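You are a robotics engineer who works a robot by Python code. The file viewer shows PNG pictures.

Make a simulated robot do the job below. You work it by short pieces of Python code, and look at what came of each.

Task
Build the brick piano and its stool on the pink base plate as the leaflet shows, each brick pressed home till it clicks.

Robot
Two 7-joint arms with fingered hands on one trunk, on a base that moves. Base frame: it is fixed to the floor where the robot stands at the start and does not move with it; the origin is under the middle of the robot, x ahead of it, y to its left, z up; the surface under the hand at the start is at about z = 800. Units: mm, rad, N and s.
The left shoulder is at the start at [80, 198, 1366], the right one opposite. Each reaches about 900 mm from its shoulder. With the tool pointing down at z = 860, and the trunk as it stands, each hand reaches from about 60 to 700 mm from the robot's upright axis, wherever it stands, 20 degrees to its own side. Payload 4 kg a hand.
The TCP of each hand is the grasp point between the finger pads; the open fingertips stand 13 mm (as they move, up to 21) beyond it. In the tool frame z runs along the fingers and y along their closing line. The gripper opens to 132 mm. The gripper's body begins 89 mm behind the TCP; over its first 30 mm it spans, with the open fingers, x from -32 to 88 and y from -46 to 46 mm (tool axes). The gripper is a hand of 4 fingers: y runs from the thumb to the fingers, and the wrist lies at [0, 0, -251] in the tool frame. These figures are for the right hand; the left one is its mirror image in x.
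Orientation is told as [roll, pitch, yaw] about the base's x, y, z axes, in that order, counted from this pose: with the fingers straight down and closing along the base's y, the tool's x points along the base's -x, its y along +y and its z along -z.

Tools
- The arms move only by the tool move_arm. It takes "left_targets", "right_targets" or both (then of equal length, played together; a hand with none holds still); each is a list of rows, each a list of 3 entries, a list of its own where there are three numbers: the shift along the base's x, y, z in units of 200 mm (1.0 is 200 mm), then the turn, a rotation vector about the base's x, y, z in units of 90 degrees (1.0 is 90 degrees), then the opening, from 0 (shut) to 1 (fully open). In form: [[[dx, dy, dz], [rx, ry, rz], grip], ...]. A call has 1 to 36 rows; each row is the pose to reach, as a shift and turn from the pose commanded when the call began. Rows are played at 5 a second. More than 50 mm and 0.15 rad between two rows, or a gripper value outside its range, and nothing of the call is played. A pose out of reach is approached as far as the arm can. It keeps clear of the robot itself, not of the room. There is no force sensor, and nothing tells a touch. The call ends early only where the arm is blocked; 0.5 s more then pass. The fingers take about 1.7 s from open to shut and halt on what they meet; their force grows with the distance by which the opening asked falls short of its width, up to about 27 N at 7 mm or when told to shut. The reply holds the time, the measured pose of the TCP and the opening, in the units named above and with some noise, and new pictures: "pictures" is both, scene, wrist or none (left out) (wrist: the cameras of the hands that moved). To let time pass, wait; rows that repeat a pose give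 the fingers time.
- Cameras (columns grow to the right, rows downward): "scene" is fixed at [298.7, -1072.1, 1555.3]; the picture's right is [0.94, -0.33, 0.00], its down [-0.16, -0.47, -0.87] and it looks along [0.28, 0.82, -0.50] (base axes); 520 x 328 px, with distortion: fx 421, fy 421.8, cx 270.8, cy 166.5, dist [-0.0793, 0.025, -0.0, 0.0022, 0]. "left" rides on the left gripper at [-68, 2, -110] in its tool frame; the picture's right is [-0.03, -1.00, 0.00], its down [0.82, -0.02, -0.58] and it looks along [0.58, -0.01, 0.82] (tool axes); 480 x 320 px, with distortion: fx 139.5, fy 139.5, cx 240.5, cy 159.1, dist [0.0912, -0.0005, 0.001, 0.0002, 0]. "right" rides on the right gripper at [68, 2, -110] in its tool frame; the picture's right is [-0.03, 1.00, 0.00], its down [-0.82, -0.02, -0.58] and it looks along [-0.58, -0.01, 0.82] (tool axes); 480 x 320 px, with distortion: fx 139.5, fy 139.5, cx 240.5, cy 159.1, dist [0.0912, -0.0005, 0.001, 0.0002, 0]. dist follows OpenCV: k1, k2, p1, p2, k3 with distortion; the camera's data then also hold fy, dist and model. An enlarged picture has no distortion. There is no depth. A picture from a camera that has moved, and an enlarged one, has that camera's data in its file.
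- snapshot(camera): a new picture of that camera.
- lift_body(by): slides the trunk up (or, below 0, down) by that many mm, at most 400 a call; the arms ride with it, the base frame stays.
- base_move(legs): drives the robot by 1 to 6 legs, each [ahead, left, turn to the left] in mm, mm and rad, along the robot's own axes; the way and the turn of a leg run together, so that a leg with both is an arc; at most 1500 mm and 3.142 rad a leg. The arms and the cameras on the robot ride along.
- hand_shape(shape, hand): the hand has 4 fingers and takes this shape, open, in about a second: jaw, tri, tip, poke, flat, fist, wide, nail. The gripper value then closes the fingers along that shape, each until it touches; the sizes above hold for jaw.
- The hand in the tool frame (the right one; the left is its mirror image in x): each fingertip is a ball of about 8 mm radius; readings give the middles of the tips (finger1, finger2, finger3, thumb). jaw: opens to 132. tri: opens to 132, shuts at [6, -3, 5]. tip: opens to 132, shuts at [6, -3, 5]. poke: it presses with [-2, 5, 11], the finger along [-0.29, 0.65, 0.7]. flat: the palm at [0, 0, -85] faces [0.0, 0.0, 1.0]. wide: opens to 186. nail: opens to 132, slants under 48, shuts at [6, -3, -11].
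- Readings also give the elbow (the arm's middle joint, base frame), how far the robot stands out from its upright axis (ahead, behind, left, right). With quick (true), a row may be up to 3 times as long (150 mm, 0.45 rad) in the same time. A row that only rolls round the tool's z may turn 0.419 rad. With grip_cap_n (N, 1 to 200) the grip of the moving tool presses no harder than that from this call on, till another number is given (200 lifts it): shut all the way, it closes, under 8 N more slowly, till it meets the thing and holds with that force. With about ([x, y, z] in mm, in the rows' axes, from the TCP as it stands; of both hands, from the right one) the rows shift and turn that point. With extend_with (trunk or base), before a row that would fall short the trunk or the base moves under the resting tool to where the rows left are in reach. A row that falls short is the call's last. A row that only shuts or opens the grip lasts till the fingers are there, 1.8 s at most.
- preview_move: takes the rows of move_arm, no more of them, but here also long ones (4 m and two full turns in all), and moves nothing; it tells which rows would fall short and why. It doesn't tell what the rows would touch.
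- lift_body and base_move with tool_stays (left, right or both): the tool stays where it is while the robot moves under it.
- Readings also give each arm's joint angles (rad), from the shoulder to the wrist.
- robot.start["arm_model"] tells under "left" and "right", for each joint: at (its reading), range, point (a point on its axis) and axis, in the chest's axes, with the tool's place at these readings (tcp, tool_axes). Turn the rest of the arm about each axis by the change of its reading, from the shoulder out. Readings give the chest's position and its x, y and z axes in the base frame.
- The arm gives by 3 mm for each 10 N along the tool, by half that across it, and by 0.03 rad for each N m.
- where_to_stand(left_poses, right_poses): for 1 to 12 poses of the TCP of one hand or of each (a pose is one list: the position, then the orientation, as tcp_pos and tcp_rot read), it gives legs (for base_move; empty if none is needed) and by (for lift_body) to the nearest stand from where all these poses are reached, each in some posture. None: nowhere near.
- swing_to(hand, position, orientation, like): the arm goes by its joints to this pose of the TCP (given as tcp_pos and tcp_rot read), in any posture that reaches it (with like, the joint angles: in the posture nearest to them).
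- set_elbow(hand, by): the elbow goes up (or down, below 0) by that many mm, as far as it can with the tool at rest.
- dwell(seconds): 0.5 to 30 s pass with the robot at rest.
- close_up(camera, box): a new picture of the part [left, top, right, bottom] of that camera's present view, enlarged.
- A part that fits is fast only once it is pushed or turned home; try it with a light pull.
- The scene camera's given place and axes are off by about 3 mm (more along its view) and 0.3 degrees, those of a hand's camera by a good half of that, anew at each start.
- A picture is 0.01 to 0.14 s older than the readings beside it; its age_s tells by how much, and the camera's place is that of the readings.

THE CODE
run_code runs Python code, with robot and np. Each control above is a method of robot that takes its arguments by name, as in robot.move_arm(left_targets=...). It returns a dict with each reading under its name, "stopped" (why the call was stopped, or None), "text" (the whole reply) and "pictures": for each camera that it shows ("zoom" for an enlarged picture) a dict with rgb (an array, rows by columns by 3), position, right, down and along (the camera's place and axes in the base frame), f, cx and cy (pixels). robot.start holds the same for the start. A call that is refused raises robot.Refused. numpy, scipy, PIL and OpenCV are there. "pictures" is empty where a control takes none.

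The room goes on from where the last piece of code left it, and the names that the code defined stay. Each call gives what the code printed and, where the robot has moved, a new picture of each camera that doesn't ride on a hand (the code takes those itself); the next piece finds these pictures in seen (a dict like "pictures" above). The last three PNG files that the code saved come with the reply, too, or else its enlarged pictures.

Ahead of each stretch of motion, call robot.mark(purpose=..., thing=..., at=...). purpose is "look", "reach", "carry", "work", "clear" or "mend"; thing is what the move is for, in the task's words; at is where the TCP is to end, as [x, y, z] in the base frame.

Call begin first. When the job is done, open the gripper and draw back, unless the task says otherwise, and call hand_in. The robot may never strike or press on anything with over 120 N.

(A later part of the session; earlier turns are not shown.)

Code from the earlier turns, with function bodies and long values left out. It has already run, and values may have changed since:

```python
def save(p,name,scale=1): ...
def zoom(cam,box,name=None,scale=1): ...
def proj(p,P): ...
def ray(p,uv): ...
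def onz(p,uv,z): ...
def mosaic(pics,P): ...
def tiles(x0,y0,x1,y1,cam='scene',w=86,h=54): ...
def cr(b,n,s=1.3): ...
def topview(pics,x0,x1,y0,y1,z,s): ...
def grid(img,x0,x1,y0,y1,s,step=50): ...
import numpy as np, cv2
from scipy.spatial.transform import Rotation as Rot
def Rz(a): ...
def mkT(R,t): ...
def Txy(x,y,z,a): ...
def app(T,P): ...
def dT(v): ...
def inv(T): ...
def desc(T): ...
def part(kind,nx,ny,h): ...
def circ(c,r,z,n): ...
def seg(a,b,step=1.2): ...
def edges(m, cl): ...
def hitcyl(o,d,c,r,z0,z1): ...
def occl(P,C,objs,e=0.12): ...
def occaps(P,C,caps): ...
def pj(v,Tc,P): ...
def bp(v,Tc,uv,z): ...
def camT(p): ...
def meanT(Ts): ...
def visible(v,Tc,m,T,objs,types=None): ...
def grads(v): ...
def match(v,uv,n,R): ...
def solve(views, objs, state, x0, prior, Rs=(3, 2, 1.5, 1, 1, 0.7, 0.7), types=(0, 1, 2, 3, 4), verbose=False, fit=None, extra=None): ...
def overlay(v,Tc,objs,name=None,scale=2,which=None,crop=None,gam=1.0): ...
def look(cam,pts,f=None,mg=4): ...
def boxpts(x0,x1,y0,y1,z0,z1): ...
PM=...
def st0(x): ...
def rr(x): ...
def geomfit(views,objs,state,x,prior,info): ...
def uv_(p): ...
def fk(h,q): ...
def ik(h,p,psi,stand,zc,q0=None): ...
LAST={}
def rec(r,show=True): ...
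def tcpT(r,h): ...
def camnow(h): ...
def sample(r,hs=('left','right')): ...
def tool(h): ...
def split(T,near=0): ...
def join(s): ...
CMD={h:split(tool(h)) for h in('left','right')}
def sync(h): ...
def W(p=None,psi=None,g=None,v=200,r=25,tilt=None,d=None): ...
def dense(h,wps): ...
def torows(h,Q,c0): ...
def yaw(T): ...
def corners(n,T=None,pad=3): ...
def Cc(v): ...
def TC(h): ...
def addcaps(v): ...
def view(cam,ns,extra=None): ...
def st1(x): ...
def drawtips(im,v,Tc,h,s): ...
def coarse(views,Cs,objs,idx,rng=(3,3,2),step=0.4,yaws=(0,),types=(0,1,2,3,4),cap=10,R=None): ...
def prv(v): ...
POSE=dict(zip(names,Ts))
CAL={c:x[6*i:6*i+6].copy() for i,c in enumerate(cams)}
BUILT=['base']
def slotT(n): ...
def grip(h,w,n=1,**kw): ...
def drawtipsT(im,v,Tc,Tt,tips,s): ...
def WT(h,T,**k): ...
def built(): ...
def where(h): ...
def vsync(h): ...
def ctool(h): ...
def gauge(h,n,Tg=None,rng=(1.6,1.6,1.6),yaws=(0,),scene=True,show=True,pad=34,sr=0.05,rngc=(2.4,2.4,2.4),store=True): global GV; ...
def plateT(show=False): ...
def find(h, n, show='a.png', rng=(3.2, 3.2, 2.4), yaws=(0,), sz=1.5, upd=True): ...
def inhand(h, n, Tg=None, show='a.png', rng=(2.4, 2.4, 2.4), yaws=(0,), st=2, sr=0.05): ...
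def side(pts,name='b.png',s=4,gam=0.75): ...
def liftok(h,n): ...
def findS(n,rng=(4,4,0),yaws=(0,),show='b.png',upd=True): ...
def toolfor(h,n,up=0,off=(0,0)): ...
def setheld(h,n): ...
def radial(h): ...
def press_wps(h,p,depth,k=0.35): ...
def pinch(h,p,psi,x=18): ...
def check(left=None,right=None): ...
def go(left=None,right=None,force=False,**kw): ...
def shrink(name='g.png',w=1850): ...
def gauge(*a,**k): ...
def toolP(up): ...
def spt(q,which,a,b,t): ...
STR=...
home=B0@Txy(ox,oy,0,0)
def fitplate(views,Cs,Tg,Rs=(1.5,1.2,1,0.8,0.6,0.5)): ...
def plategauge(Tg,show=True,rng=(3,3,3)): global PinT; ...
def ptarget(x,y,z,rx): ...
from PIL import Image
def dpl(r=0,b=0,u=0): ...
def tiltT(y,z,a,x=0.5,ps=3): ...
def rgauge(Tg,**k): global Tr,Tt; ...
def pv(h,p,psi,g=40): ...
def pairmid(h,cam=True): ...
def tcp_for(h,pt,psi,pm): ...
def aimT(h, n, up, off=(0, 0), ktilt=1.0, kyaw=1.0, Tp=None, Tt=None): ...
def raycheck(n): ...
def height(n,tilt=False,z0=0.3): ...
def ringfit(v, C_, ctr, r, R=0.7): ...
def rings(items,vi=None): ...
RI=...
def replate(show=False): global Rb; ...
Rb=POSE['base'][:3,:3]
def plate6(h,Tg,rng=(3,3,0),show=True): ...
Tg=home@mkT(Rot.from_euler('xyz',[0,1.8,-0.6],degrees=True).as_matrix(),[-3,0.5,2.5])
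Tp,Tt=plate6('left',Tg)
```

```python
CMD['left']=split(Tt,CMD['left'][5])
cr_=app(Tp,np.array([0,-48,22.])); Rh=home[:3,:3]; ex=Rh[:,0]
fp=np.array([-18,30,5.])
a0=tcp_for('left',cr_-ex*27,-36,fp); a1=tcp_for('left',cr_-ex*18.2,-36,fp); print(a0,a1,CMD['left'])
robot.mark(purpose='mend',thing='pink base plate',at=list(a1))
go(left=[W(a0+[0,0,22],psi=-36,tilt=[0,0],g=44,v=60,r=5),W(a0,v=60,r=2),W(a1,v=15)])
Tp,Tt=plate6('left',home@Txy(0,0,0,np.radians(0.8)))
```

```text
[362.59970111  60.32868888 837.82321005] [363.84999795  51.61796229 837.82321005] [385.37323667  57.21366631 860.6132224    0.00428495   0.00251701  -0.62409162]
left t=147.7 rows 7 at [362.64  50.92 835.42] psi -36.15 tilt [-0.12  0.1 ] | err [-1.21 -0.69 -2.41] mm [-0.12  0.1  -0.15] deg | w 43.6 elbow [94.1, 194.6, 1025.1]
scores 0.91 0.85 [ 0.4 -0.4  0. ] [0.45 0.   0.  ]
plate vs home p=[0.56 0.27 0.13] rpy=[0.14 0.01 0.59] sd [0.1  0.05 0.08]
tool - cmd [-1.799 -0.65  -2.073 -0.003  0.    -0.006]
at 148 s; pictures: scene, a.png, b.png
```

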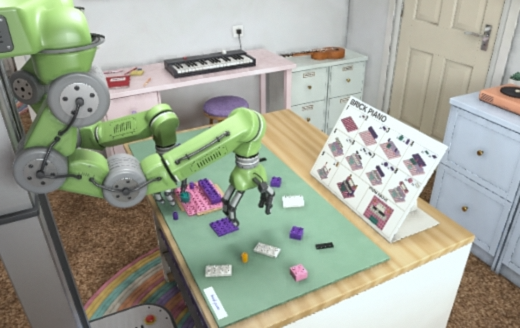

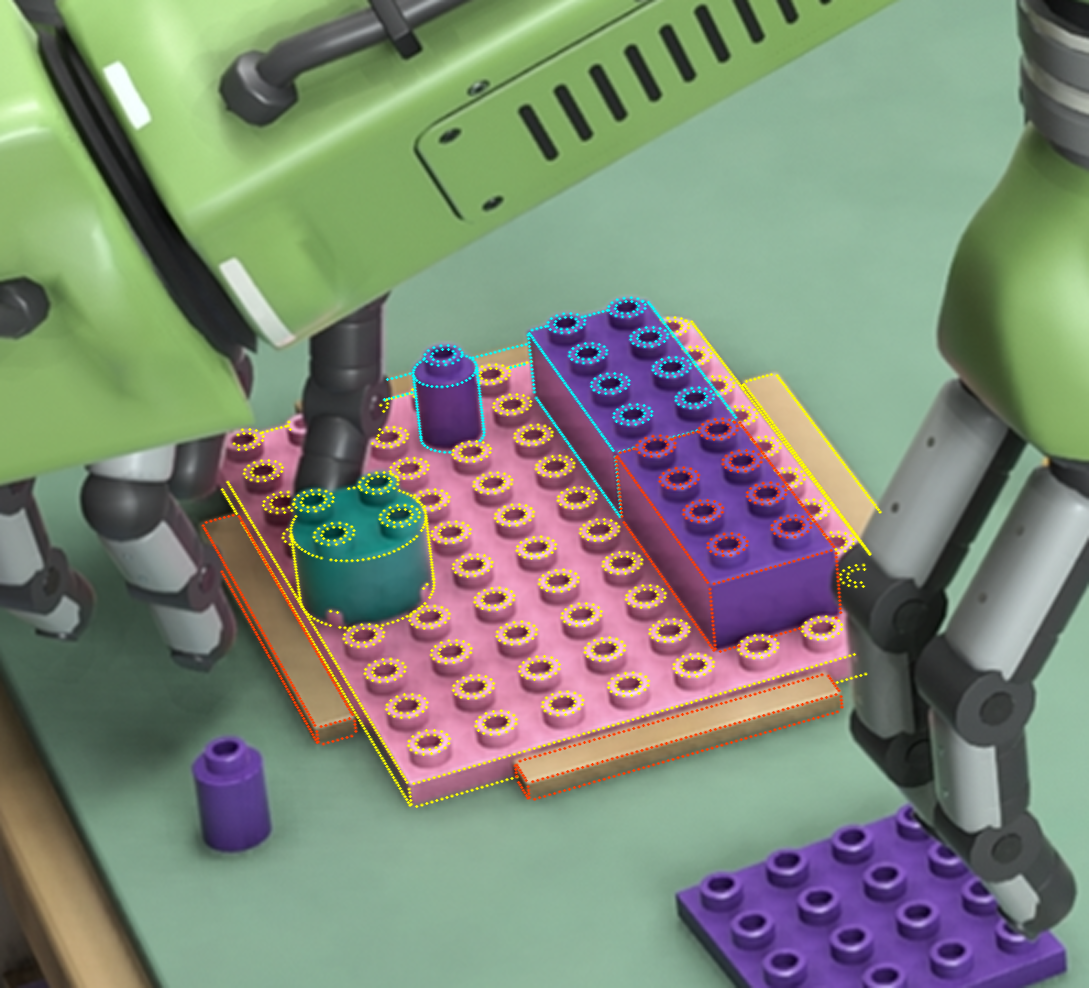

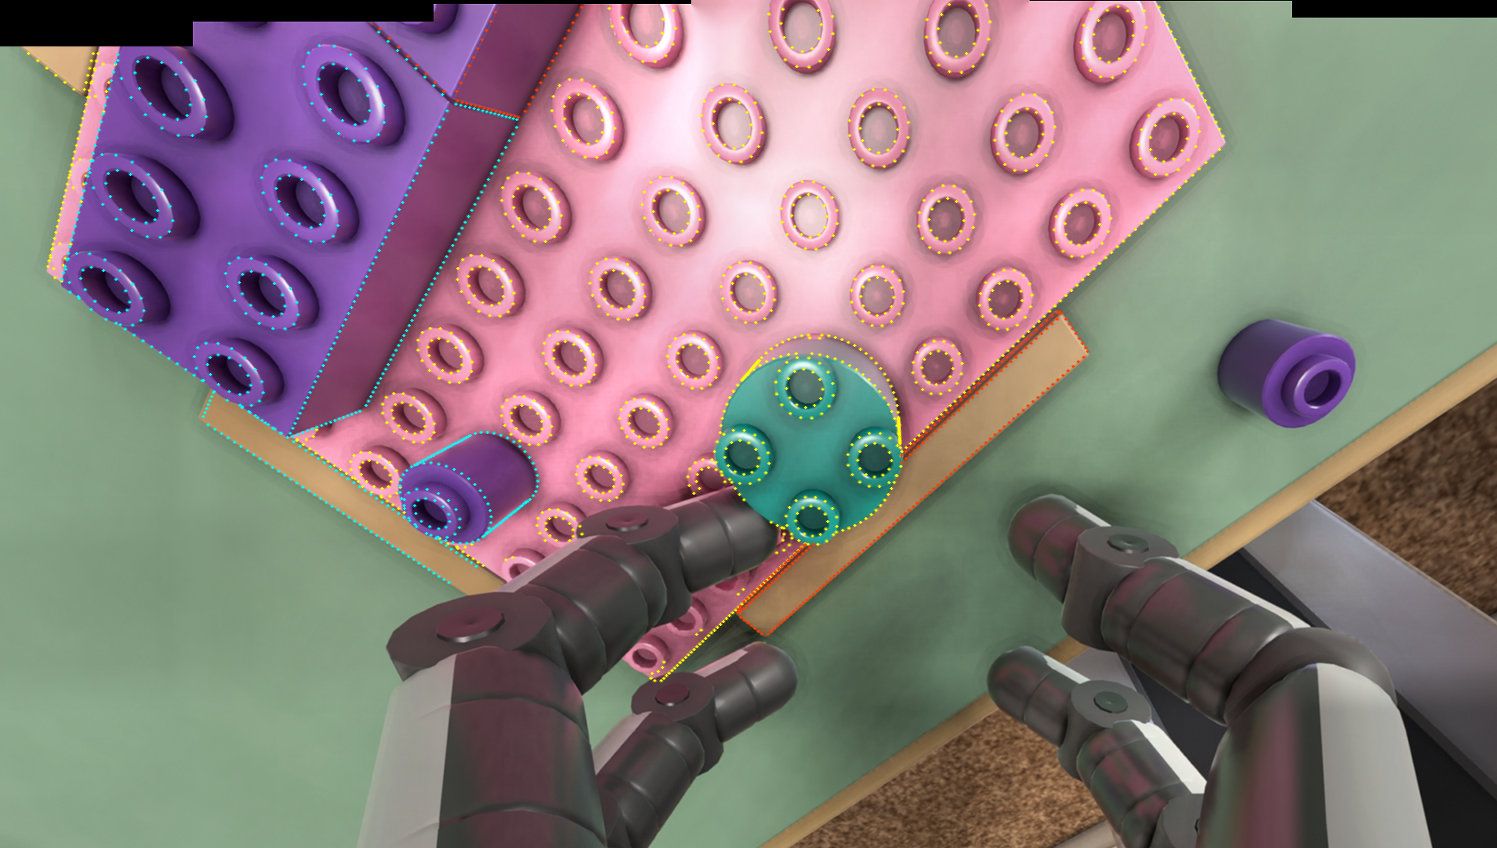

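```python
POSE['base']=home@Txy(0.56,0.27,0,np.radians(0.59)); Rb=POSE['base'][:3,:3]; replate()
E=gauge('left','rnd',slotT('rnd'),sr=0.01,rng=(0.4,0.4,0.8),pad=60,show=False); height('rnd',tilt=True); height('rnd'); height('legL'); height('A'); height('C')
RI=[('leg',(-56,-8,29.9))]+[('A',(x_,y_,29.9)) for x_ in(-56,-40,-24) for y_ in(24,40)]+[('rnd',(x_,y_,29.9)) for x_ in(-8,8) for y_ in(-40,-56)]
rings(RI)
```

```text
plate moved [-0.12  0.22] deg 0.13 score 0.90 vs home p=[0.32 0.18 0.00] rpy=[0.00 0.00 0.72]
GAUGE rnd off slot (right,back,up): p=[-0.05 -0.31 -0.09] rpy=[-0.11 -0.09 0.10] sd [0.13 0.15 0.21] [0.37 0.36 0.33] score 0.91
    [('left', 222, 224, 0.08), ('scene', 197, 232, 0.25)] scene shift [-0.09 -0.05 -0.  ]
    vision - cmd [-1.93 -0.64 -2.13] [-0.17  0.   -0.22]
    in tool p=[34.65 15.38 -21.43] rpy=[0.08 0.08 45.20]
HEIGHT rnd left+scene -0.02±0.20 tilt [-0.14 -0.68] | left -0.23±0.28 tilt [-0.29 -0.76] | scene 0.25±0.42 tilt [ 0.1  -0.53]
HEIGHT rnd left+scene 0.23±0.14 | left 0.25±0.17 | scene 0.18±0.23
HEIGHT legL left+scene 0.66±0.12 | left 0.68±0.12 | scene 0.33±0.38
HEIGHT A left+scene 0.02±0.04 | left 0.02±0.05 | scene -0.01±0.17
HEIGHT C left+scene -0.06±0.12 | left -0.27±0.23 | scene 0.07±0.16
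rings left leg 0.73, A 0.00, A -0.03, A -0.04, rnd 0.11, rnd 0.12, rnd 0.14, rnd 0.44
rings scene leg 0.35, A 0.09, A 0.09, A -0.02, A 0.07, A -0.00, A 0.05, rnd 0.36, rnd 0.12, rnd 0.16, rnd 0.14
at 148 s; pictures: 2321_zoom.png, 2322_zoom.png, 2325_zoom.png
```

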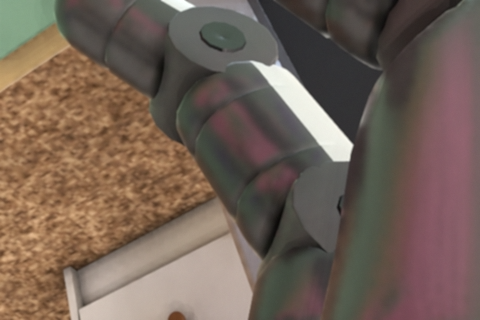

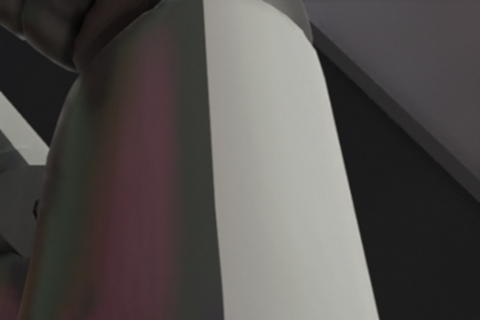

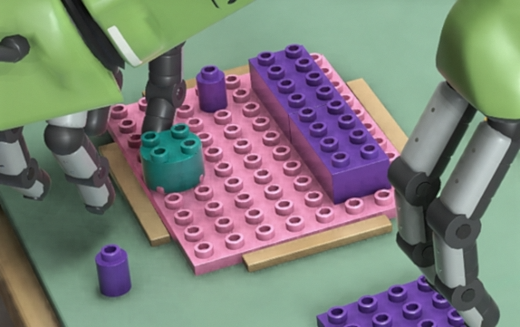

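```python
vH=addcaps(look('left',np.vstack([corners('base'),corners('legR',pad=12)]))); vS=addcaps(look('scene',np.vstack([corners('base'),corners('legR',pad=12)])))
ob=[o for o,k in zip(built(),BUILT) if k not in('legL','rnd')]; nb=len(ob)
Cs0=[GV[1][0],Cc(vS)]; c0=POSE['base'][:3,3]; Tc_=Txy(*c0,0)
f=lambda x:([Tc_@dT(x[6*i:6*i+6])@inv(Tc_)@Cs0[i] for i in range(2)],[o[1] for o in ob])
x,sd,info=solve([vH,vS],[o[0] for o in ob],f,np.zeros(12),[1,1,1,.005,.005,.005,.7,.7,.05,1e-4,1e-4,.004],Rs=(1.2,1,0.8,0.6,0.5,0.4)); CC=f(x)[0]; print(np.round(x,3))
for nm_,T0 in (('legR',POSE['legR']),('legL',slotT('legL')),('rnd',slotT('rnd'))):
    s_,d_,_=coarse([vH,vS],CC,ob+[(PM[nm_],T0)],[nb],rng=(1.6,1.6,1.2))
    for ty in ((0,1,2,3,4),(0,),(1,),(2,),(3,),(4,)):
      for srr in ((1e-5,0.05) if len(ty)>1 else (1e-5,)):
        f=lambda x:(CC,[o[1] for o in ob]+[T0@dT(np.r_[x[:5],0])])
        try:
            x,sd,info=solve([vH,vS],[o[0] for o in ob]+[PM[nm_]],f,np.r_[T0[:3,:3].T@d_,0,0],[3,3,3,srr,srr],Rs=(0.8,0.6,0.5,0.4),types=ty)
            print(nm_,ty,np.round(Rb.T@T0[:3,:3]@x[:3],2),np.round(np.degrees(x[3:]),2),'sd',np.round(sd[:3],2),[(i[0],len(i[2])) for i in info if i[1]==nb])
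        except Exception as e: print(nm_,ty,'fail')
ims=[]
for v,C_ in zip([vH,vS],CC):
  for nm_,T0 in (('legR',POSE['legR']),('legL',slotT('legL'))):
    u=pj(v,C_,(T0[:3,3]+[0,0,12])[None])[0].astype(int); hw=90 if v['cam']=='left' else 36
    a=np.pad(v['rgb'],((hw,hw),(hw,hw),(0,0)))[u[1]:u[1]+2*hw,u[0]:u[0]+2*hw]; ims.append(cv2.resize((255*(a/255)**0.65).astype(np.uint8),(480,480),interpolation=cv2.INTER_CUBIC))
Image.fromarray(np.hstack(ims)).save('a.png')
```

```text
[-0.03   0.032 -0.06  -0.     0.003  0.    -0.011  0.066  0.001 -0.    -0.     0.   ]
legR (0, 1, 2, 3, 4) [ 0.11 -0.04 -0.18] [-0.  0.] sd [0.12 0.1  0.21] [(0, 131), (1, 119)]
legR (0, 1, 2, 3, 4) [ 0.22 -0.26 -0.15] [-0.38  0.55] sd [0.17 0.15 0.23] [(0, 132), (1, 118)]
legR (0,) [ 0.09 -0.07 -0.3 ] [ 0. -0.] sd [0.18 0.15 0.32] [(0, 38), (1, 29)]
legR (1,) [ 0.14 -0.07  0.  ] [0. 0.] sd [0.25 0.21 3.  ] [(0, 46), (1, 46)]
legR (2,) [ 0.06 -0.02  0.61] [-0. -0.] sd [0.21 0.18 0.42] [(0, 20), (1, 21)]
legR (3,) [ 0.14 -0.01 -0.12] [-0. -0.] sd [0.33 0.25 0.54] [(0, 16), (1, 11)]
legR (4,) [0.06 0.09 0.04] [-0.  0.] sd [0.32 0.25 0.53] [(0, 12), (1, 12)]
legL (0, 1, 2, 3, 4) [-1.1   0.29 -0.66] [-0.  0.] sd [0.48 0.15 0.58] [(0, 105), (1, 97)]
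legL (0, 1, 2, 3, 4) [-0.81  0.06 -0.61] [-0.73 -0.6 ] sd [0.65 0.22 0.56] [(0, 105), (1, 95)]
legL (0,) [-0.81  0.27 -0.4 ] [-0. -0.] sd [0.63 0.2  0.77] [(0, 33), (1, 30)]
legL (1,) [-2.69  0.82  0.  ] [ 0. -0.] sd [0.79 0.24 3.  ] [(0, 46), (1, 44)]
legL (2,) [ 0.12 -0.06  1.  ] [-0.  0.] sd [0.73 0.26 1.1 ] [(0, 19), (1, 16)]
legL (3,) [-1.08  0.38 -0.63] [-0. -0.] sd [1.09 0.34 1.26] [(0, 15), (1, 14)]
legL (4,) [-0.3   0.15  0.36] [-0. -0.] sd [1.09 0.34 1.25] [(0, 12), (1, 12)]
rnd (0, 1, 2, 3, 4) [-0.08 -0.23 -0.01] [-0.  0.] sd [0.05 0.07 0.2 ] [(0, 235), (1, 213)]
rnd (0, 1, 2, 3, 4) [-0.11 -0.4  -0.08] [0.   0.46] sd [0.17 0.17 0.21] [(0, 221), (1, 197)]
rnd (0,) [-0.22 -0.2  -0.4 ] [-0. -0.] sd [0.08 0.12 0.35] [(0, 53), (1, 45)]
rnd (1,) [-0.13 -0.4   0.  ] [-0.  0.] sd [0.11 0.15 3.  ] [(0, 46), (1, 34)]
rnd (2,) [-0.09  0.06  0.62] [-0. -0.] sd [0.15 0.16 0.55] [(0, 27), (1, 34)]
rnd (3,) [-0.11 -0.23 -0.03] [-0. -0.] sd [0.09 0.16 0.39] [(0, 60), (1, 57)]
rnd (4,) [ 0.11 -0.11  0.41] [ 0. -0.] sd [0.11 0.17 0.4 ] [(0, 48), (1, 48)]
at 148 s; pictures: a.png
```

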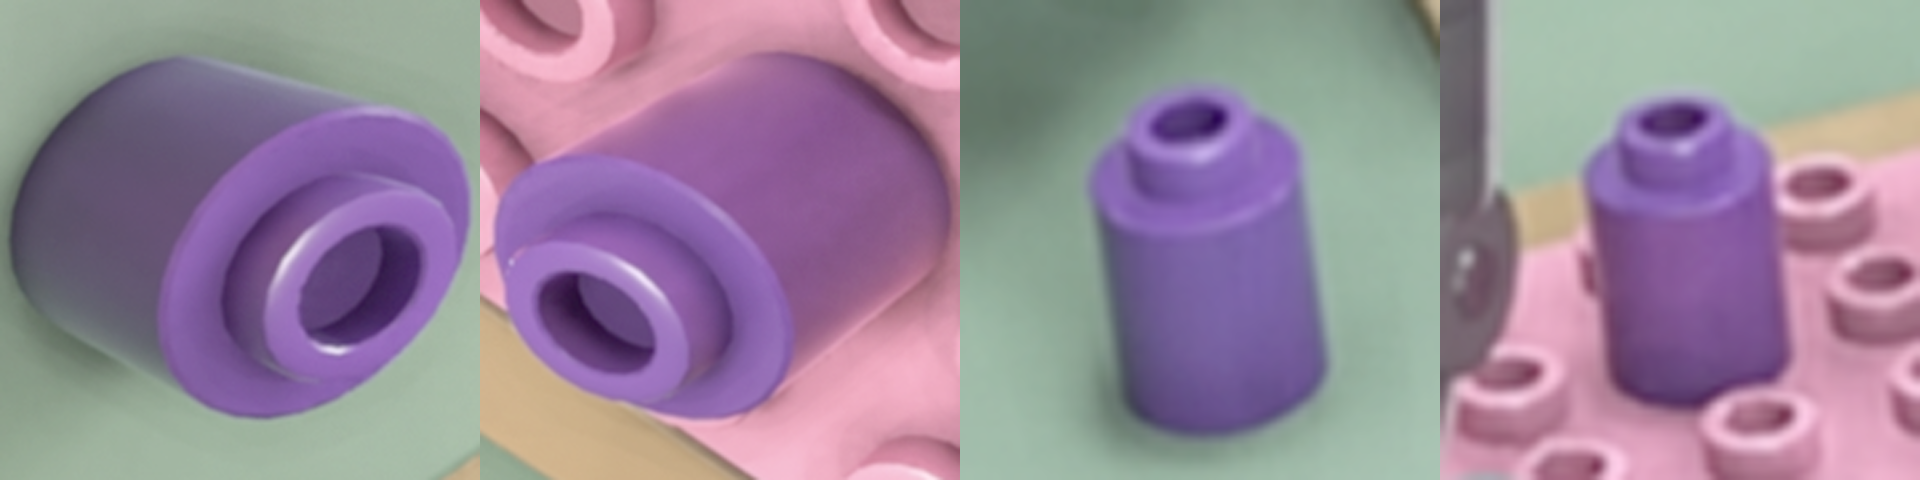

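```python
topR=app(POSE['base'],np.array([0,-48,29.9])); psD=-36
hv2=tcp_for('left',topR+[0,0,8+5],psD,np.array([-18,0,5.]))
robot.mark(purpose='work',thing='teal round brick',at=list(hv2-[0,0,10]))
p0=CMD['left'][:3].copy()
go(left=[W(p0-ex*2+[0,0,22],v=80,r=5),W(hv2+[0,0,2],psi=psD,tilt=[0,0],g=5,v=45,r=1),W(hv2,v=20)])
E=gauge('left','rnd',slotT('rnd'),sr=0.01,rng=(0.4,0.4,0.8),pad=50); print(LAST['left_fingertips']); height('rnd',tilt=True); height('rnd'); height('legL'); height('A'); rings(RI)
```

```text
left t=149.3 rows 5 at [385.39  52.11 855.8 ] psi -36.31 tilt [-0.26  0.18] | err [ 0.68 -1.31 -0.08] mm [-0.26  0.18 -0.31] deg | w 7.7 elbow [113.0, 184.6, 1035.9]
GAUGE rnd off slot (right,back,up): p=[-0.04 -0.00 0.49] rpy=[-0.16 -0.00 0.03] sd [0.12 0.13 0.3 ] [0.36 0.34 0.6 ] score 0.91
    [('left', 155, 160, 0.07), ('scene', 182, 217, 0.37)] scene shift [-0.12 -0.11 -0.  ]
    vision - cmd [ 0.39 -0.09  0.01] [-0.19  0.13 -0.33]
    in tool p=[17.60 0.13 -41.02] rpy=[0.17 0.00 45.24]
[[-17.4, 5.9, 2.3], [18.0, 6.6, 3.2], [18.5, -5.6, 3.5], [-17.4, -8.3, 2.7]]
HEIGHT rnd left+scene 0.65±0.29 tilt [-0.02  0.28] | left 1.01±0.66 tilt [0.16 0.48] | scene 0.01±0.54 tilt [-1.08  0.44]
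HEIGHT rnd left+scene 0.48±0.21 | left 0.48±0.29 | scene 0.39±0.29
HEIGHT legL left+scene 0.77±0.17 | left 0.79±0.18 | scene 0.45±0.48
HEIGHT A left+scene -0.06±0.07 | left -0.07±0.08 | scene 0.01±0.17
rings left leg 0.81, A -0.04, A -0.11, rnd -0.39, rnd 0.66, rnd -0.29, rnd -1.13
rings scene leg -0.02, A 0.13, A 0.11, A 0.00, A 0.11, A 0.08, A 0.03, rnd -0.03, rnd -0.10, rnd -0.00, rnd -0.06
at 149 s; pictures: scene, g.png
```

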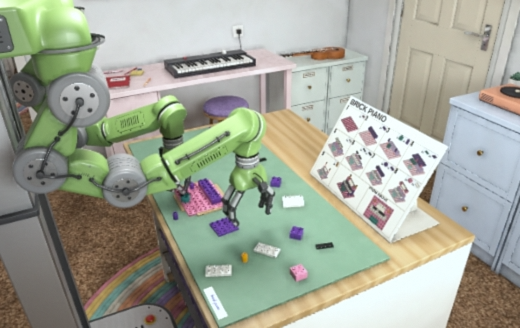

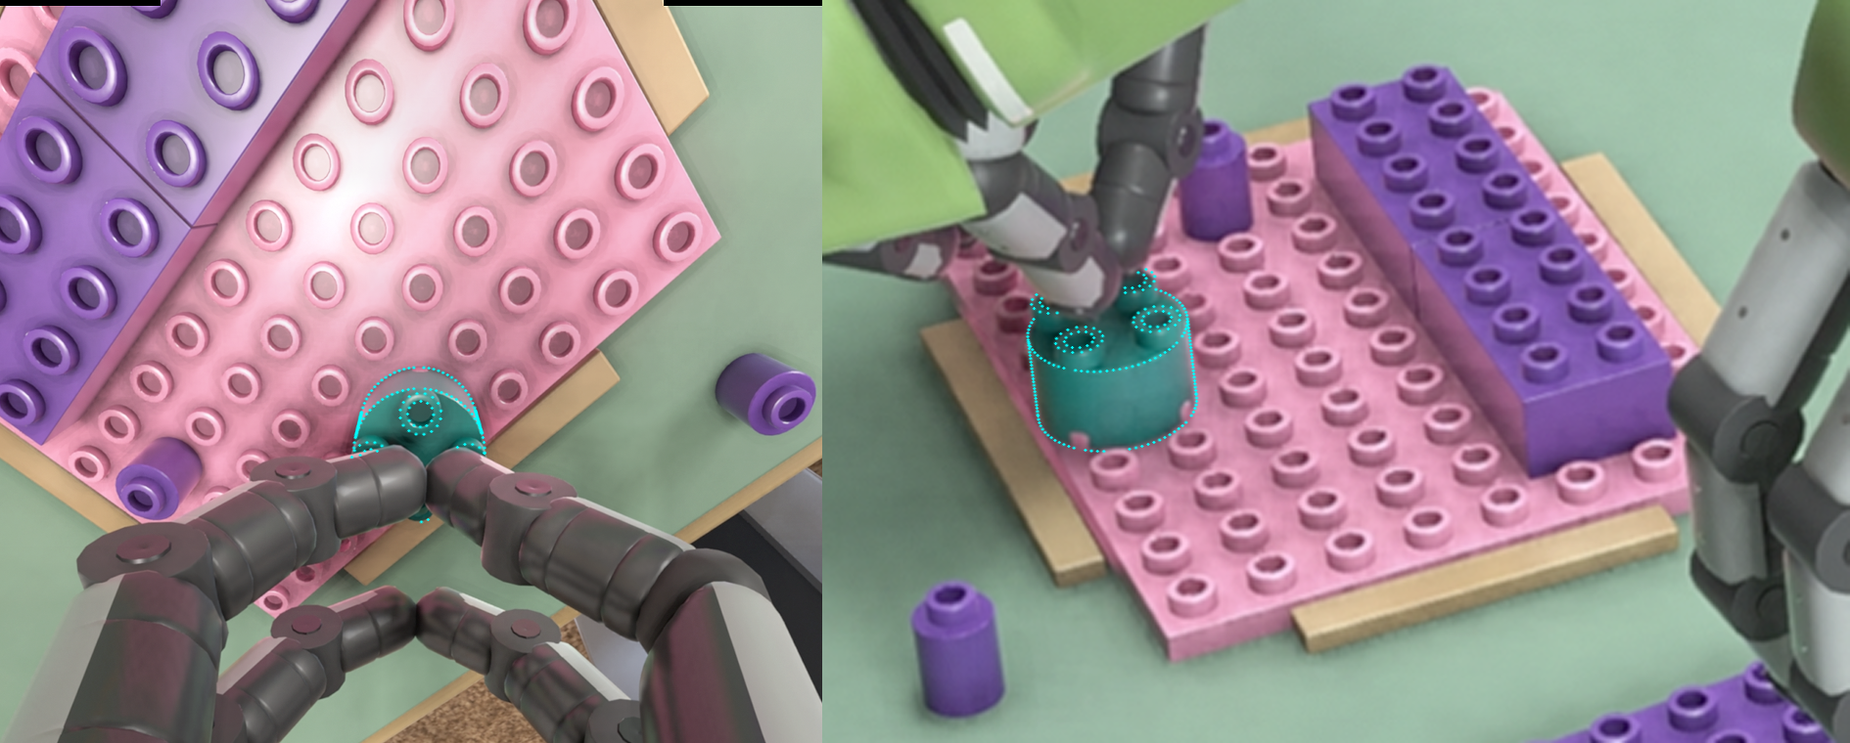

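```python
_=grip('left',5)
print(LAST['left_fingertips'])
v=look('left',corners('rnd',slotT('rnd'),pad=25)); Image.fromarray(v['rgb']).save('a.png')
```

```text
left t=150.0 width 5.8 tips [[-17.6, 9.9, 5.5], [18.0, 10.0, 5.6], [18.3, -10.2, 4.3], [-18.5, -10.3, 5.7]] off [-0.6  -0.98 -0.17]
[[-17.6, 9.9, 5.5], [18.0, 10.0, 5.6], [18.3, -10.2, 4.3], [-18.5, -10.3, 5.7]]
at 150 s; pictures: scene, a.png
```

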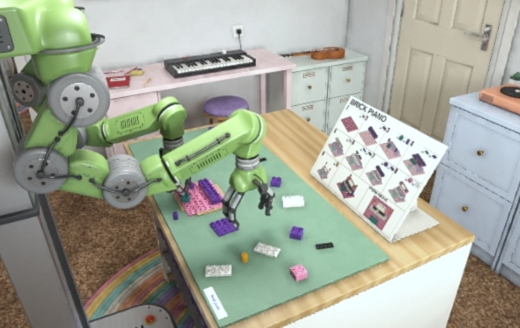

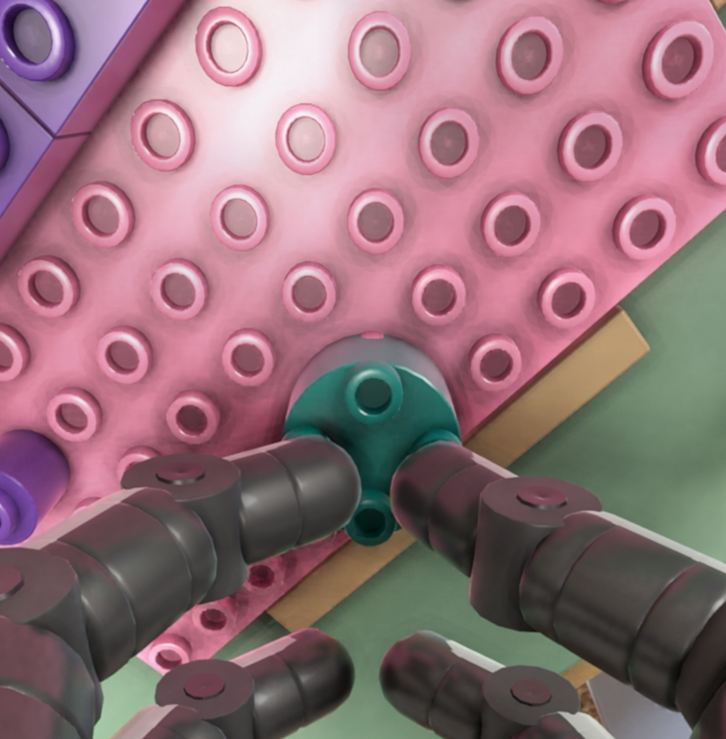

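```python
pc=tcp_for('left',topR+[0,0,8],psD,np.array([-18,0,5.]))
go(left=[W(pc+[0,0,1],psi=psD,tilt=[0,0],v=40,r=1)]+press_wps('left',pc,17,k=0.19))
E=gauge('left','rnd',slotT('rnd'),sr=0.01,rng=(0.4,0.4,0.8),pad=50,store=False); print(LAST['left_fingertips']); height('rnd',tilt=True); height('rnd'); height('legL'); height('A')
```

```text
left t=151.5 rows 5 at [383.08  51.9  851.83] psi -35.83 tilt [-0.85 -1.9 ] | err [ 1.28 -2.92 17.94] mm [-0.85 -1.9   0.17] deg | w 6.7 elbow [109.5, 190.4, 1027.7]
GAUGE rnd off slot (right,back,up): p=[-0.05 -0.02 0.11] rpy=[-0.14 0.14 -0.49] sd [0.12 0.13 0.3 ] [0.37 0.35 0.6 ] score 0.90
    [('left', 156, 162, 0.08), ('scene', 157, 191, 0.34)] scene shift [-0.13 -0.05  0.  ]
    vision - cmd [ 1.92 -2.34 17.27] [-0.83 -1.96  0.1 ]
    in tool p=[16.86 1.03 -37.30] rpy=[1.25 1.96 44.32]
[[-18.6, 11.3, 3.9], [18.0, 10.0, 5.6], [18.3, -10.2, 4.3], [-17.8, -9.0, 4.4]]
HEIGHT rnd left+scene 0.25±0.29 tilt [0.17 0.15] | left 0.05±0.53 tilt [0.09 0.02] | scene 0.34±0.64 tilt [-0.12  0.26]
HEIGHT rnd left+scene 0.08±0.21 | left -0.03±0.27 | scene 0.45±0.30
HEIGHT legL left+scene 0.83±0.17 | left 0.84±0.18 | scene 0.35±0.46
HEIGHT A left+scene -0.04±0.07 | left -0.05±0.08 | scene 0.00±0.17
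at 151 s; pictures: scene, g.png
```

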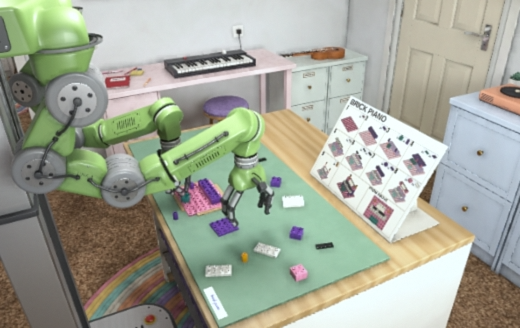

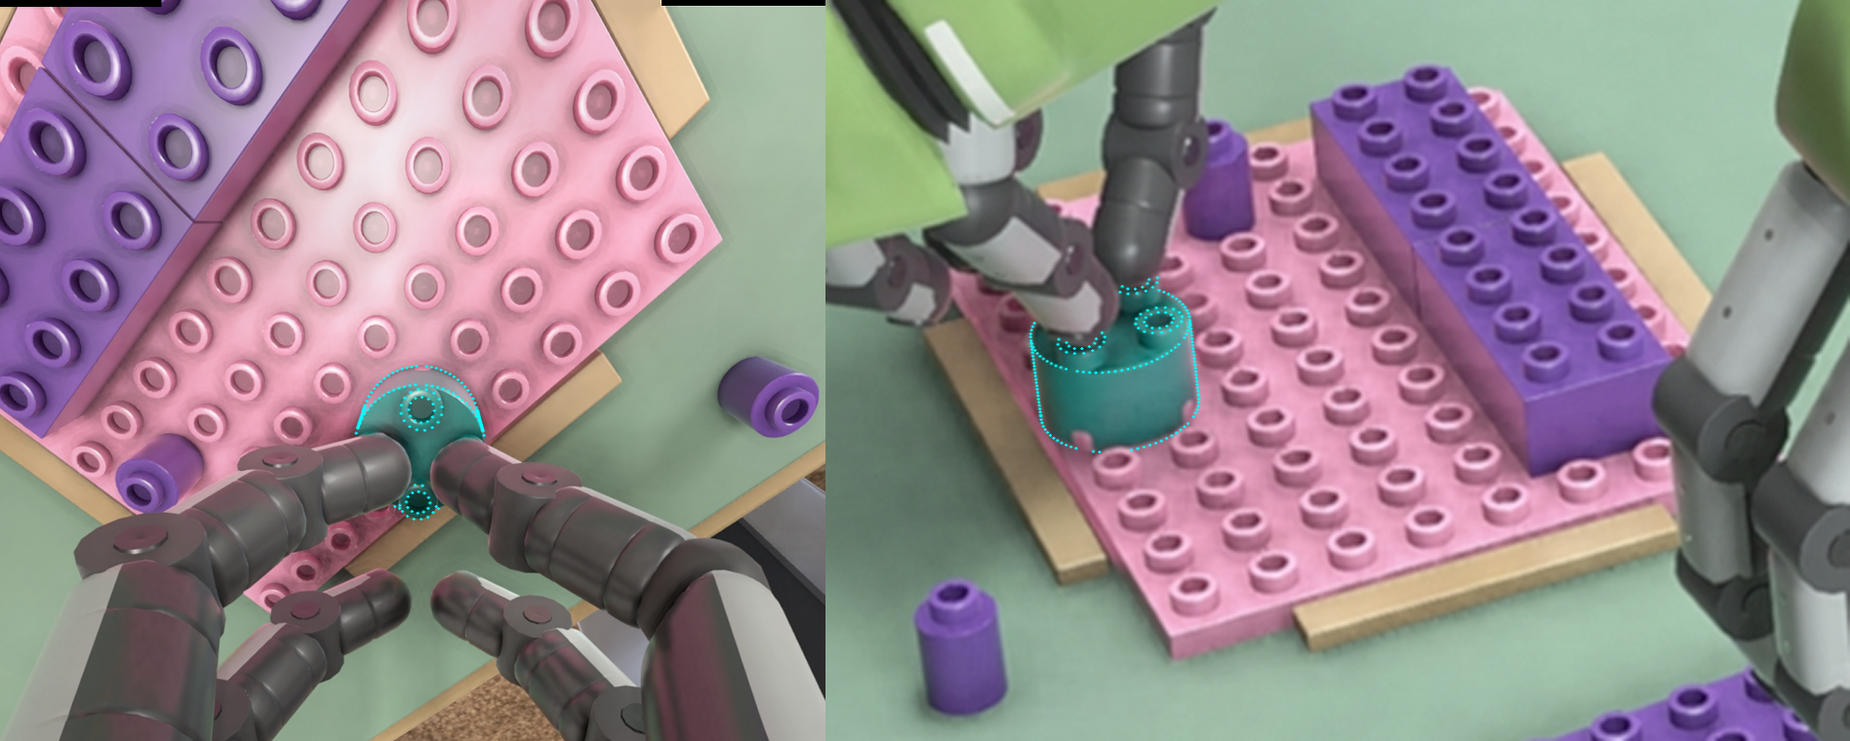

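```python
robot.mark(purpose='clear',thing='teal round brick',at=list(pc+[0,0,8]))
go(left=[W(pc+[0,0,1.5],v=50,r=1),W(pc+[0,0,7],v=50)])
E=gauge('left','rnd',slotT('rnd'),sr=0.01,rng=(0.4,0.4,0.8),pad=50); print(LAST['left_fingertips']); height('rnd',tilt=True); height('rnd'); height('legL'); height('A'); rings(RI)
```

```text
left t=153.3 rows 3 at [385.64  52.49 853.38] psi -35.81 tilt [ 0.09 -0.28] | err [ 0.92 -0.94 -4.5 ] mm [ 0.09 -0.28  0.19] deg | w 5.9 elbow [114.5, 185.3, 1032.8]
GAUGE rnd off slot (right,back,up): p=[-0.05 -0.02 0.16] rpy=[-0.09 0.14 -0.33] sd [0.13 0.13 0.3 ] [0.37 0.36 0.61] score 0.91
    [('left', 157, 164, 0.08), ('scene', 154, 183, 0.37)] scene shift [-0.16 -0.08  0.  ]
    vision - cmd [-0.1  -0.21 -4.98] [ 0.17 -0.27  0.1 ]
    in tool p=[17.83 0.01 -38.40] rpy=[0.01 0.38 44.46]
[[-17.3, 10.4, 5.1], [18.0, 10.0, 5.6], [18.3, -10.2, 4.3], [-19.2, -10.8, 5.8]]
HEIGHT rnd left+scene 0.32±0.29 tilt [0.21 0.06] | left 0.10±0.52 tilt [ 0.1  -0.07] | scene 0.22±0.66 tilt [-0.33  0.25]
HEIGHT rnd left+scene 0.17±0.20 | left 0.07±0.26 | scene 0.37±0.30
HEIGHT legL left+scene 0.81±0.16 | left 0.82±0.17 | scene 0.62±0.52
HEIGHT A left+scene -0.06±0.07 | left -0.06±0.08 | scene -0.01±0.17
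rings left leg 0.82, A -0.05, A -0.09, rnd 0.25, rnd 0.01, rnd -0.28, rnd -0.00
rings scene leg 0.02, A 0.15, A 0.10, A 0.00, A 0.09, A 0.03, A 0.05, rnd -0.00, rnd -0.15, rnd -0.05, rnd 0.08
at 153 s; pictures: scene, g.png
```

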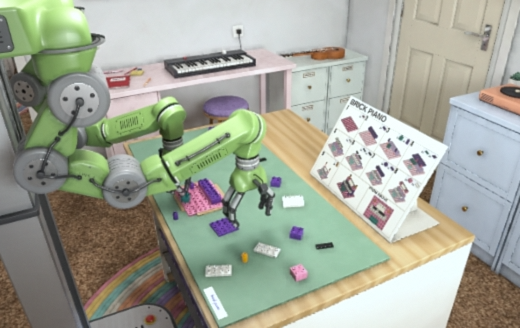

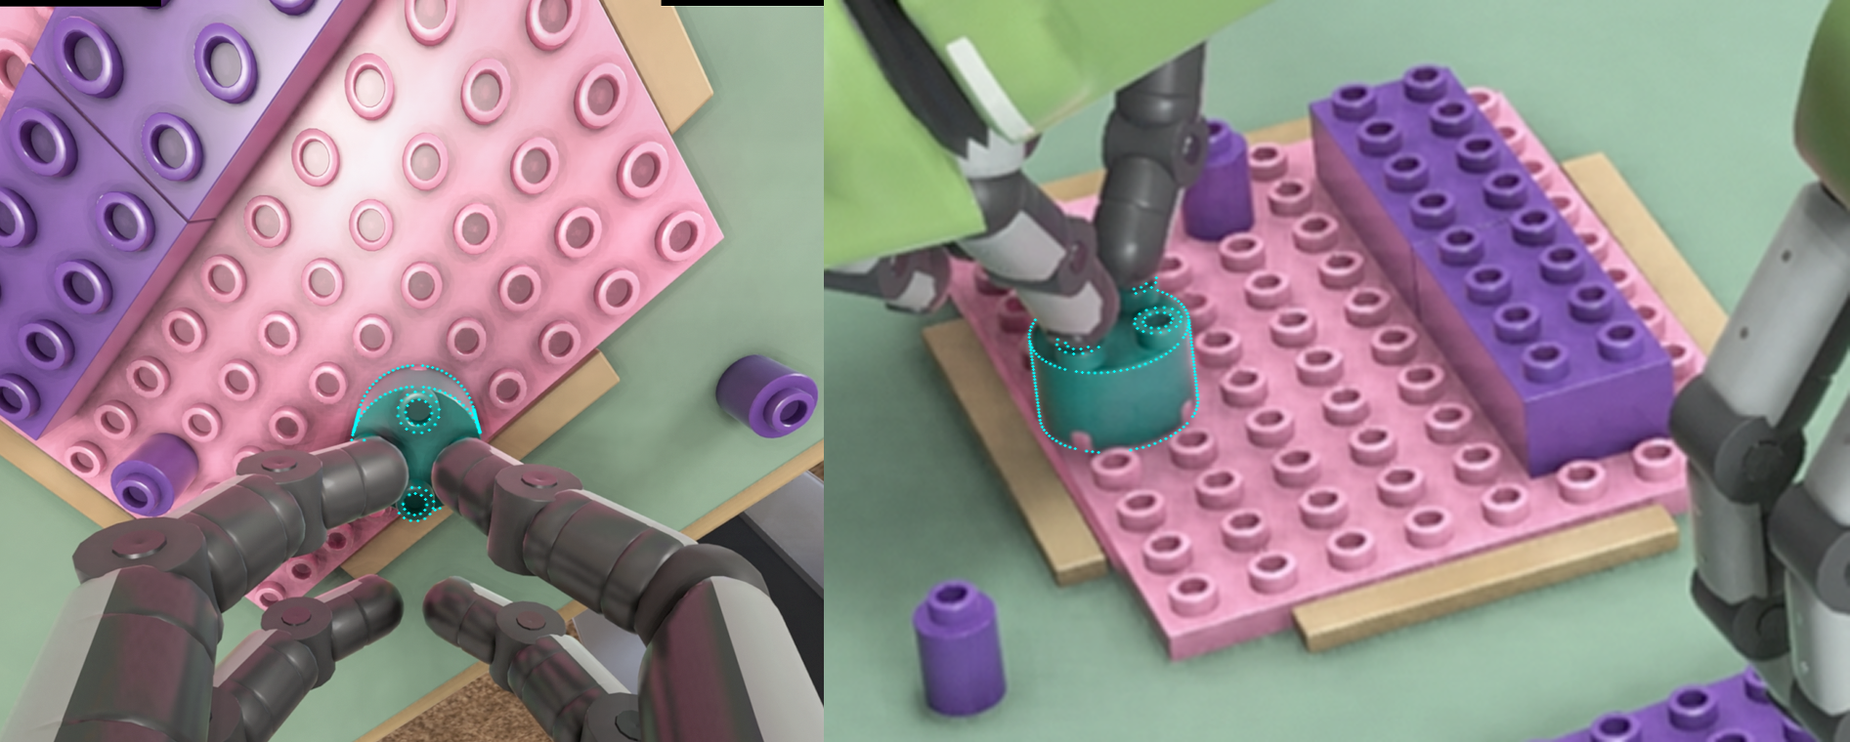

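```python
top=app(POSE['base'],np.array([-56,-8,29.9])); f1=np.array([-18,10.6,5.])
pc=tcp_for('left',top+[0,0,8],psD,f1)
robot.mark(purpose='work',thing='purple round leg (left)',at=list(pc))
go(left=[W(d=[1,2,7],v=80,r=3),W(pc+[0,0,9],psi=psD,tilt=[0,0],v=120,r=3),W(pc+[0,0,5],v=40)])
E=gauge('left','legL',slotT('legL'),sr=0.01,rng=(0.4,0.4,0.8),pad=40,rngc=(2.4,2.4,3.2)); print(LAST['left_fingertips']); height('legL')
```

```text
left t=155.3 rows 4 at [410.18 106.73 860.58] psi -35.79 tilt [0.12 0.  ] | err [0.83 0.37 4.7 ] mm [0.12 0.   0.21] deg | w 5.9 elbow [118.7, 178.0, 1045.6]
GAUGE legL off slot (right,back,up): p=[-0.72 -0.15 0.57] rpy=[-0.19 -0.23 0.00] sd [0.21 0.16 0.47] [0.47 0.48 0.01] score 0.89
    [('left', 88, 92, 0.18), ('scene', 81, 101, 0.21)] scene shift [-0.15 -0.07  0.  ]
    vision - cmd [ 0.81 -0.19  5.17] [-0.05  0.06  0.16]
    in tool p=[16.66 10.70 -46.08] rpy=[-0.12 -0.19 -45.27]
[[-17.3, 10.4, 5.1], [18.0, 10.0, 5.6], [18.3, -10.2, 4.3], [-19.2, -10.8, 5.8]]
HEIGHT legL left+scene 1.05±0.33 | left 0.95±0.47 | scene 1.02±0.46
at 155 s; pictures: scene, g.png
```

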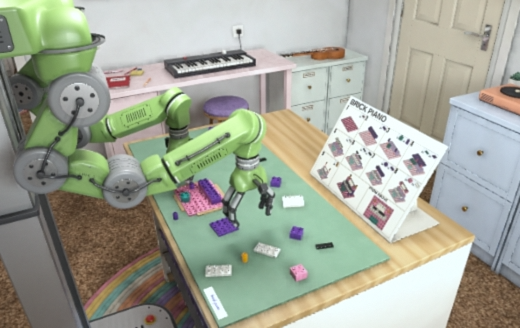

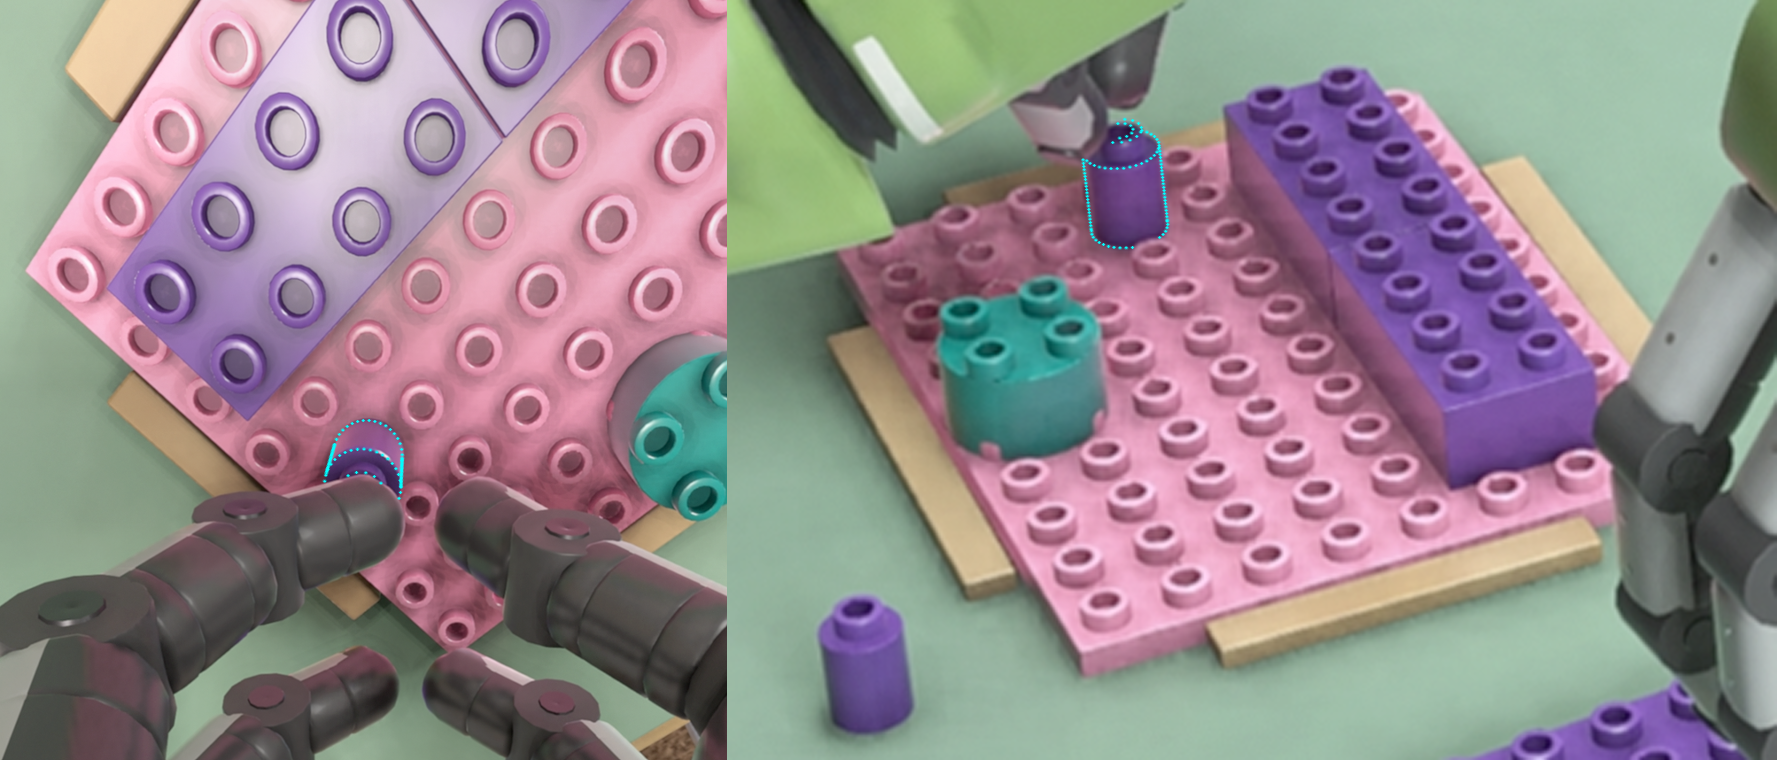

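```python
pc=tcp_for('left',top+dpl(-0.3,0,8),psD,np.array([-17.5,11.2,5.]))
go(left=[W(pc+[0,0,1.5],psi=psD,tilt=[0,0],v=40,r=1)]+press_wps('left',pc,15,k=0.16))
E=gauge('left','legL',slotT('legL'),sr=0.04,rng=(0.8,0.8,0.8),pad=40,store=False,rngc=(2.4,2.4,3.2)); print(LAST['left_fingertips']); height('legL')
```

```text
left t=156.7 rows 5 at [406.26 104.71 841.89] psi -35.87 tilt [-0.14 -0.53] | err [-0.77 -1.75  6.  ] mm [-0.14 -0.53  0.13] deg | w 5.9 elbow [110.7, 181.3, 1030.5]
GAUGE legL off slot (right,back,up): p=[-0.65 -0.28 -0.66] rpy=[-0.46 0.28 -0.00] sd [0.62 0.29 0.89] [0.99 1.73 0.01] score 0.90
    [('left', 37, 39, 0.01), ('scene', 35, 39, 0.19)] scene shift [-0.15 -0.07 -0.  ]
    vision - cmd [-0.5  -1.5   6.32] [-0.2  -0.51  0.14]
    in tool p=[18.57 13.54 -28.68] rpy=[-0.93 0.56 -45.26]
[[-18.6, 4.7, 2.0], [18.0, 10.0, 5.6], [18.3, -10.2, 4.3], [-19.2, -10.8, 5.8]]
HEIGHT legL left+scene 0.38±0.37 | left 0.25±0.41 | scene 0.77±0.62
at 157 s; pictures: scene, g.png
```

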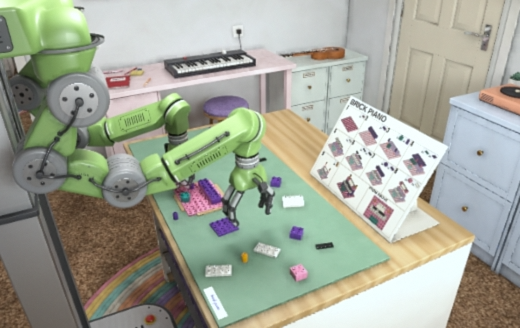

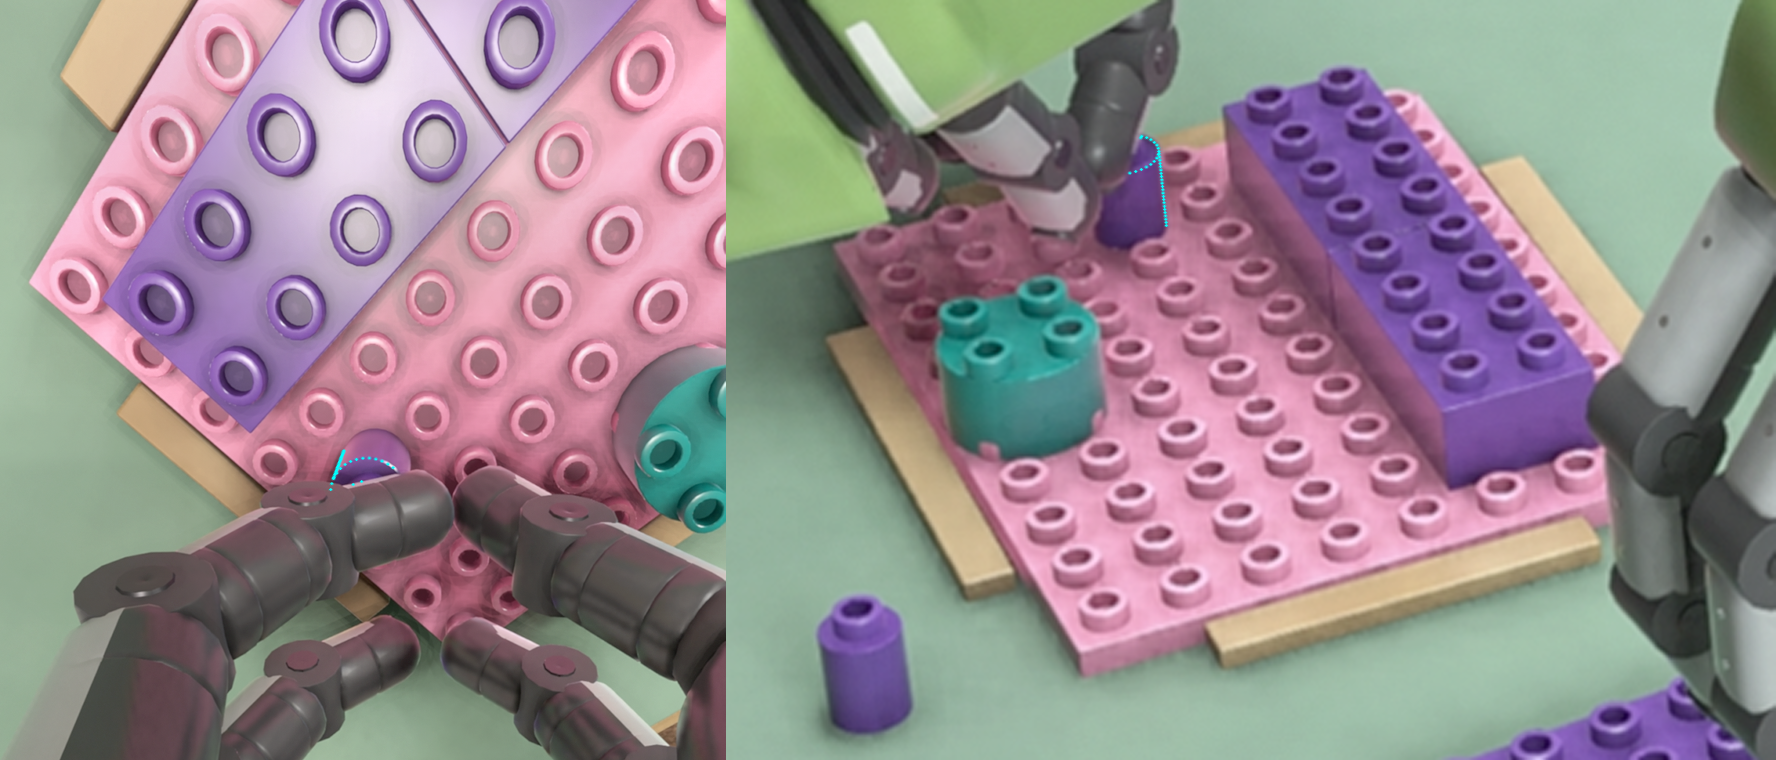

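```python
s=vsync('left')
robot.mark(purpose='clear',thing='purple round leg (left)',at=list(s[:3]+[0,0,20]))
go(left=[W(s[:3]+[0,0,2],v=50,r=1),W(s[:3]+[-1,-1,18],v=60)])
E=gauge('left','legL',slotT('legL'),sr=0.04,rng=(0.8,0.8,0.8),pad=40,rngc=(2.4,2.4,3.2)); print(LAST['left_fingertips']); height('legL'); height('legL',tilt=True); raycheck('legL')
```

```text
vision - cmd [-0.5  -1.5   6.32] [-0.2  -0.51  0.14]
left t=157.7 rows 3 at [404.46 103.74 858.94] psi -35.76 tilt [-0.02 -0.05] | err [-1.07 -0.21 -1.27] mm [-0.02 -0.05  0.24] deg | w 5.8 elbow [112.3, 182.3, 1040.8]
GAUGE legL off slot (right,back,up): p=[-0.11 -0.01 0.58] rpy=[-0.36 0.33 -0.00] sd [0.21 0.15 0.45] [0.53 0.66 0.01] score 0.90
    [('left', 97, 105, 0.05), ('scene', 96, 116, 0.32)] scene shift [-1.18 -1.8  -0.01]
    vision - cmd [-2.56 -2.07 -0.97] [-0.05 -0.13  0.92]
    in tool p=[20.62 17.69 -44.32] rpy=[-0.49 0.40 -46.04]
[[-17.9, 11.4, 6.3], [18.0, 10.0, 5.6], [18.3, -10.2, 4.3], [-19.2, -10.8, 5.8]]
HEIGHT legL left+scene 0.52±0.30 | left 0.39±0.41 | scene 0.64±0.41
HEIGHT legL left+scene 0.70±0.42 tilt [-0.45  0.11] | left 0.87±0.74 tilt [-0.56  0.23] | scene 0.62±0.66 tilt [ 0.04 -0.1 ]
    if centred: up 0.87, cross 0.05
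at 158 s; pictures: scene, g.png
```

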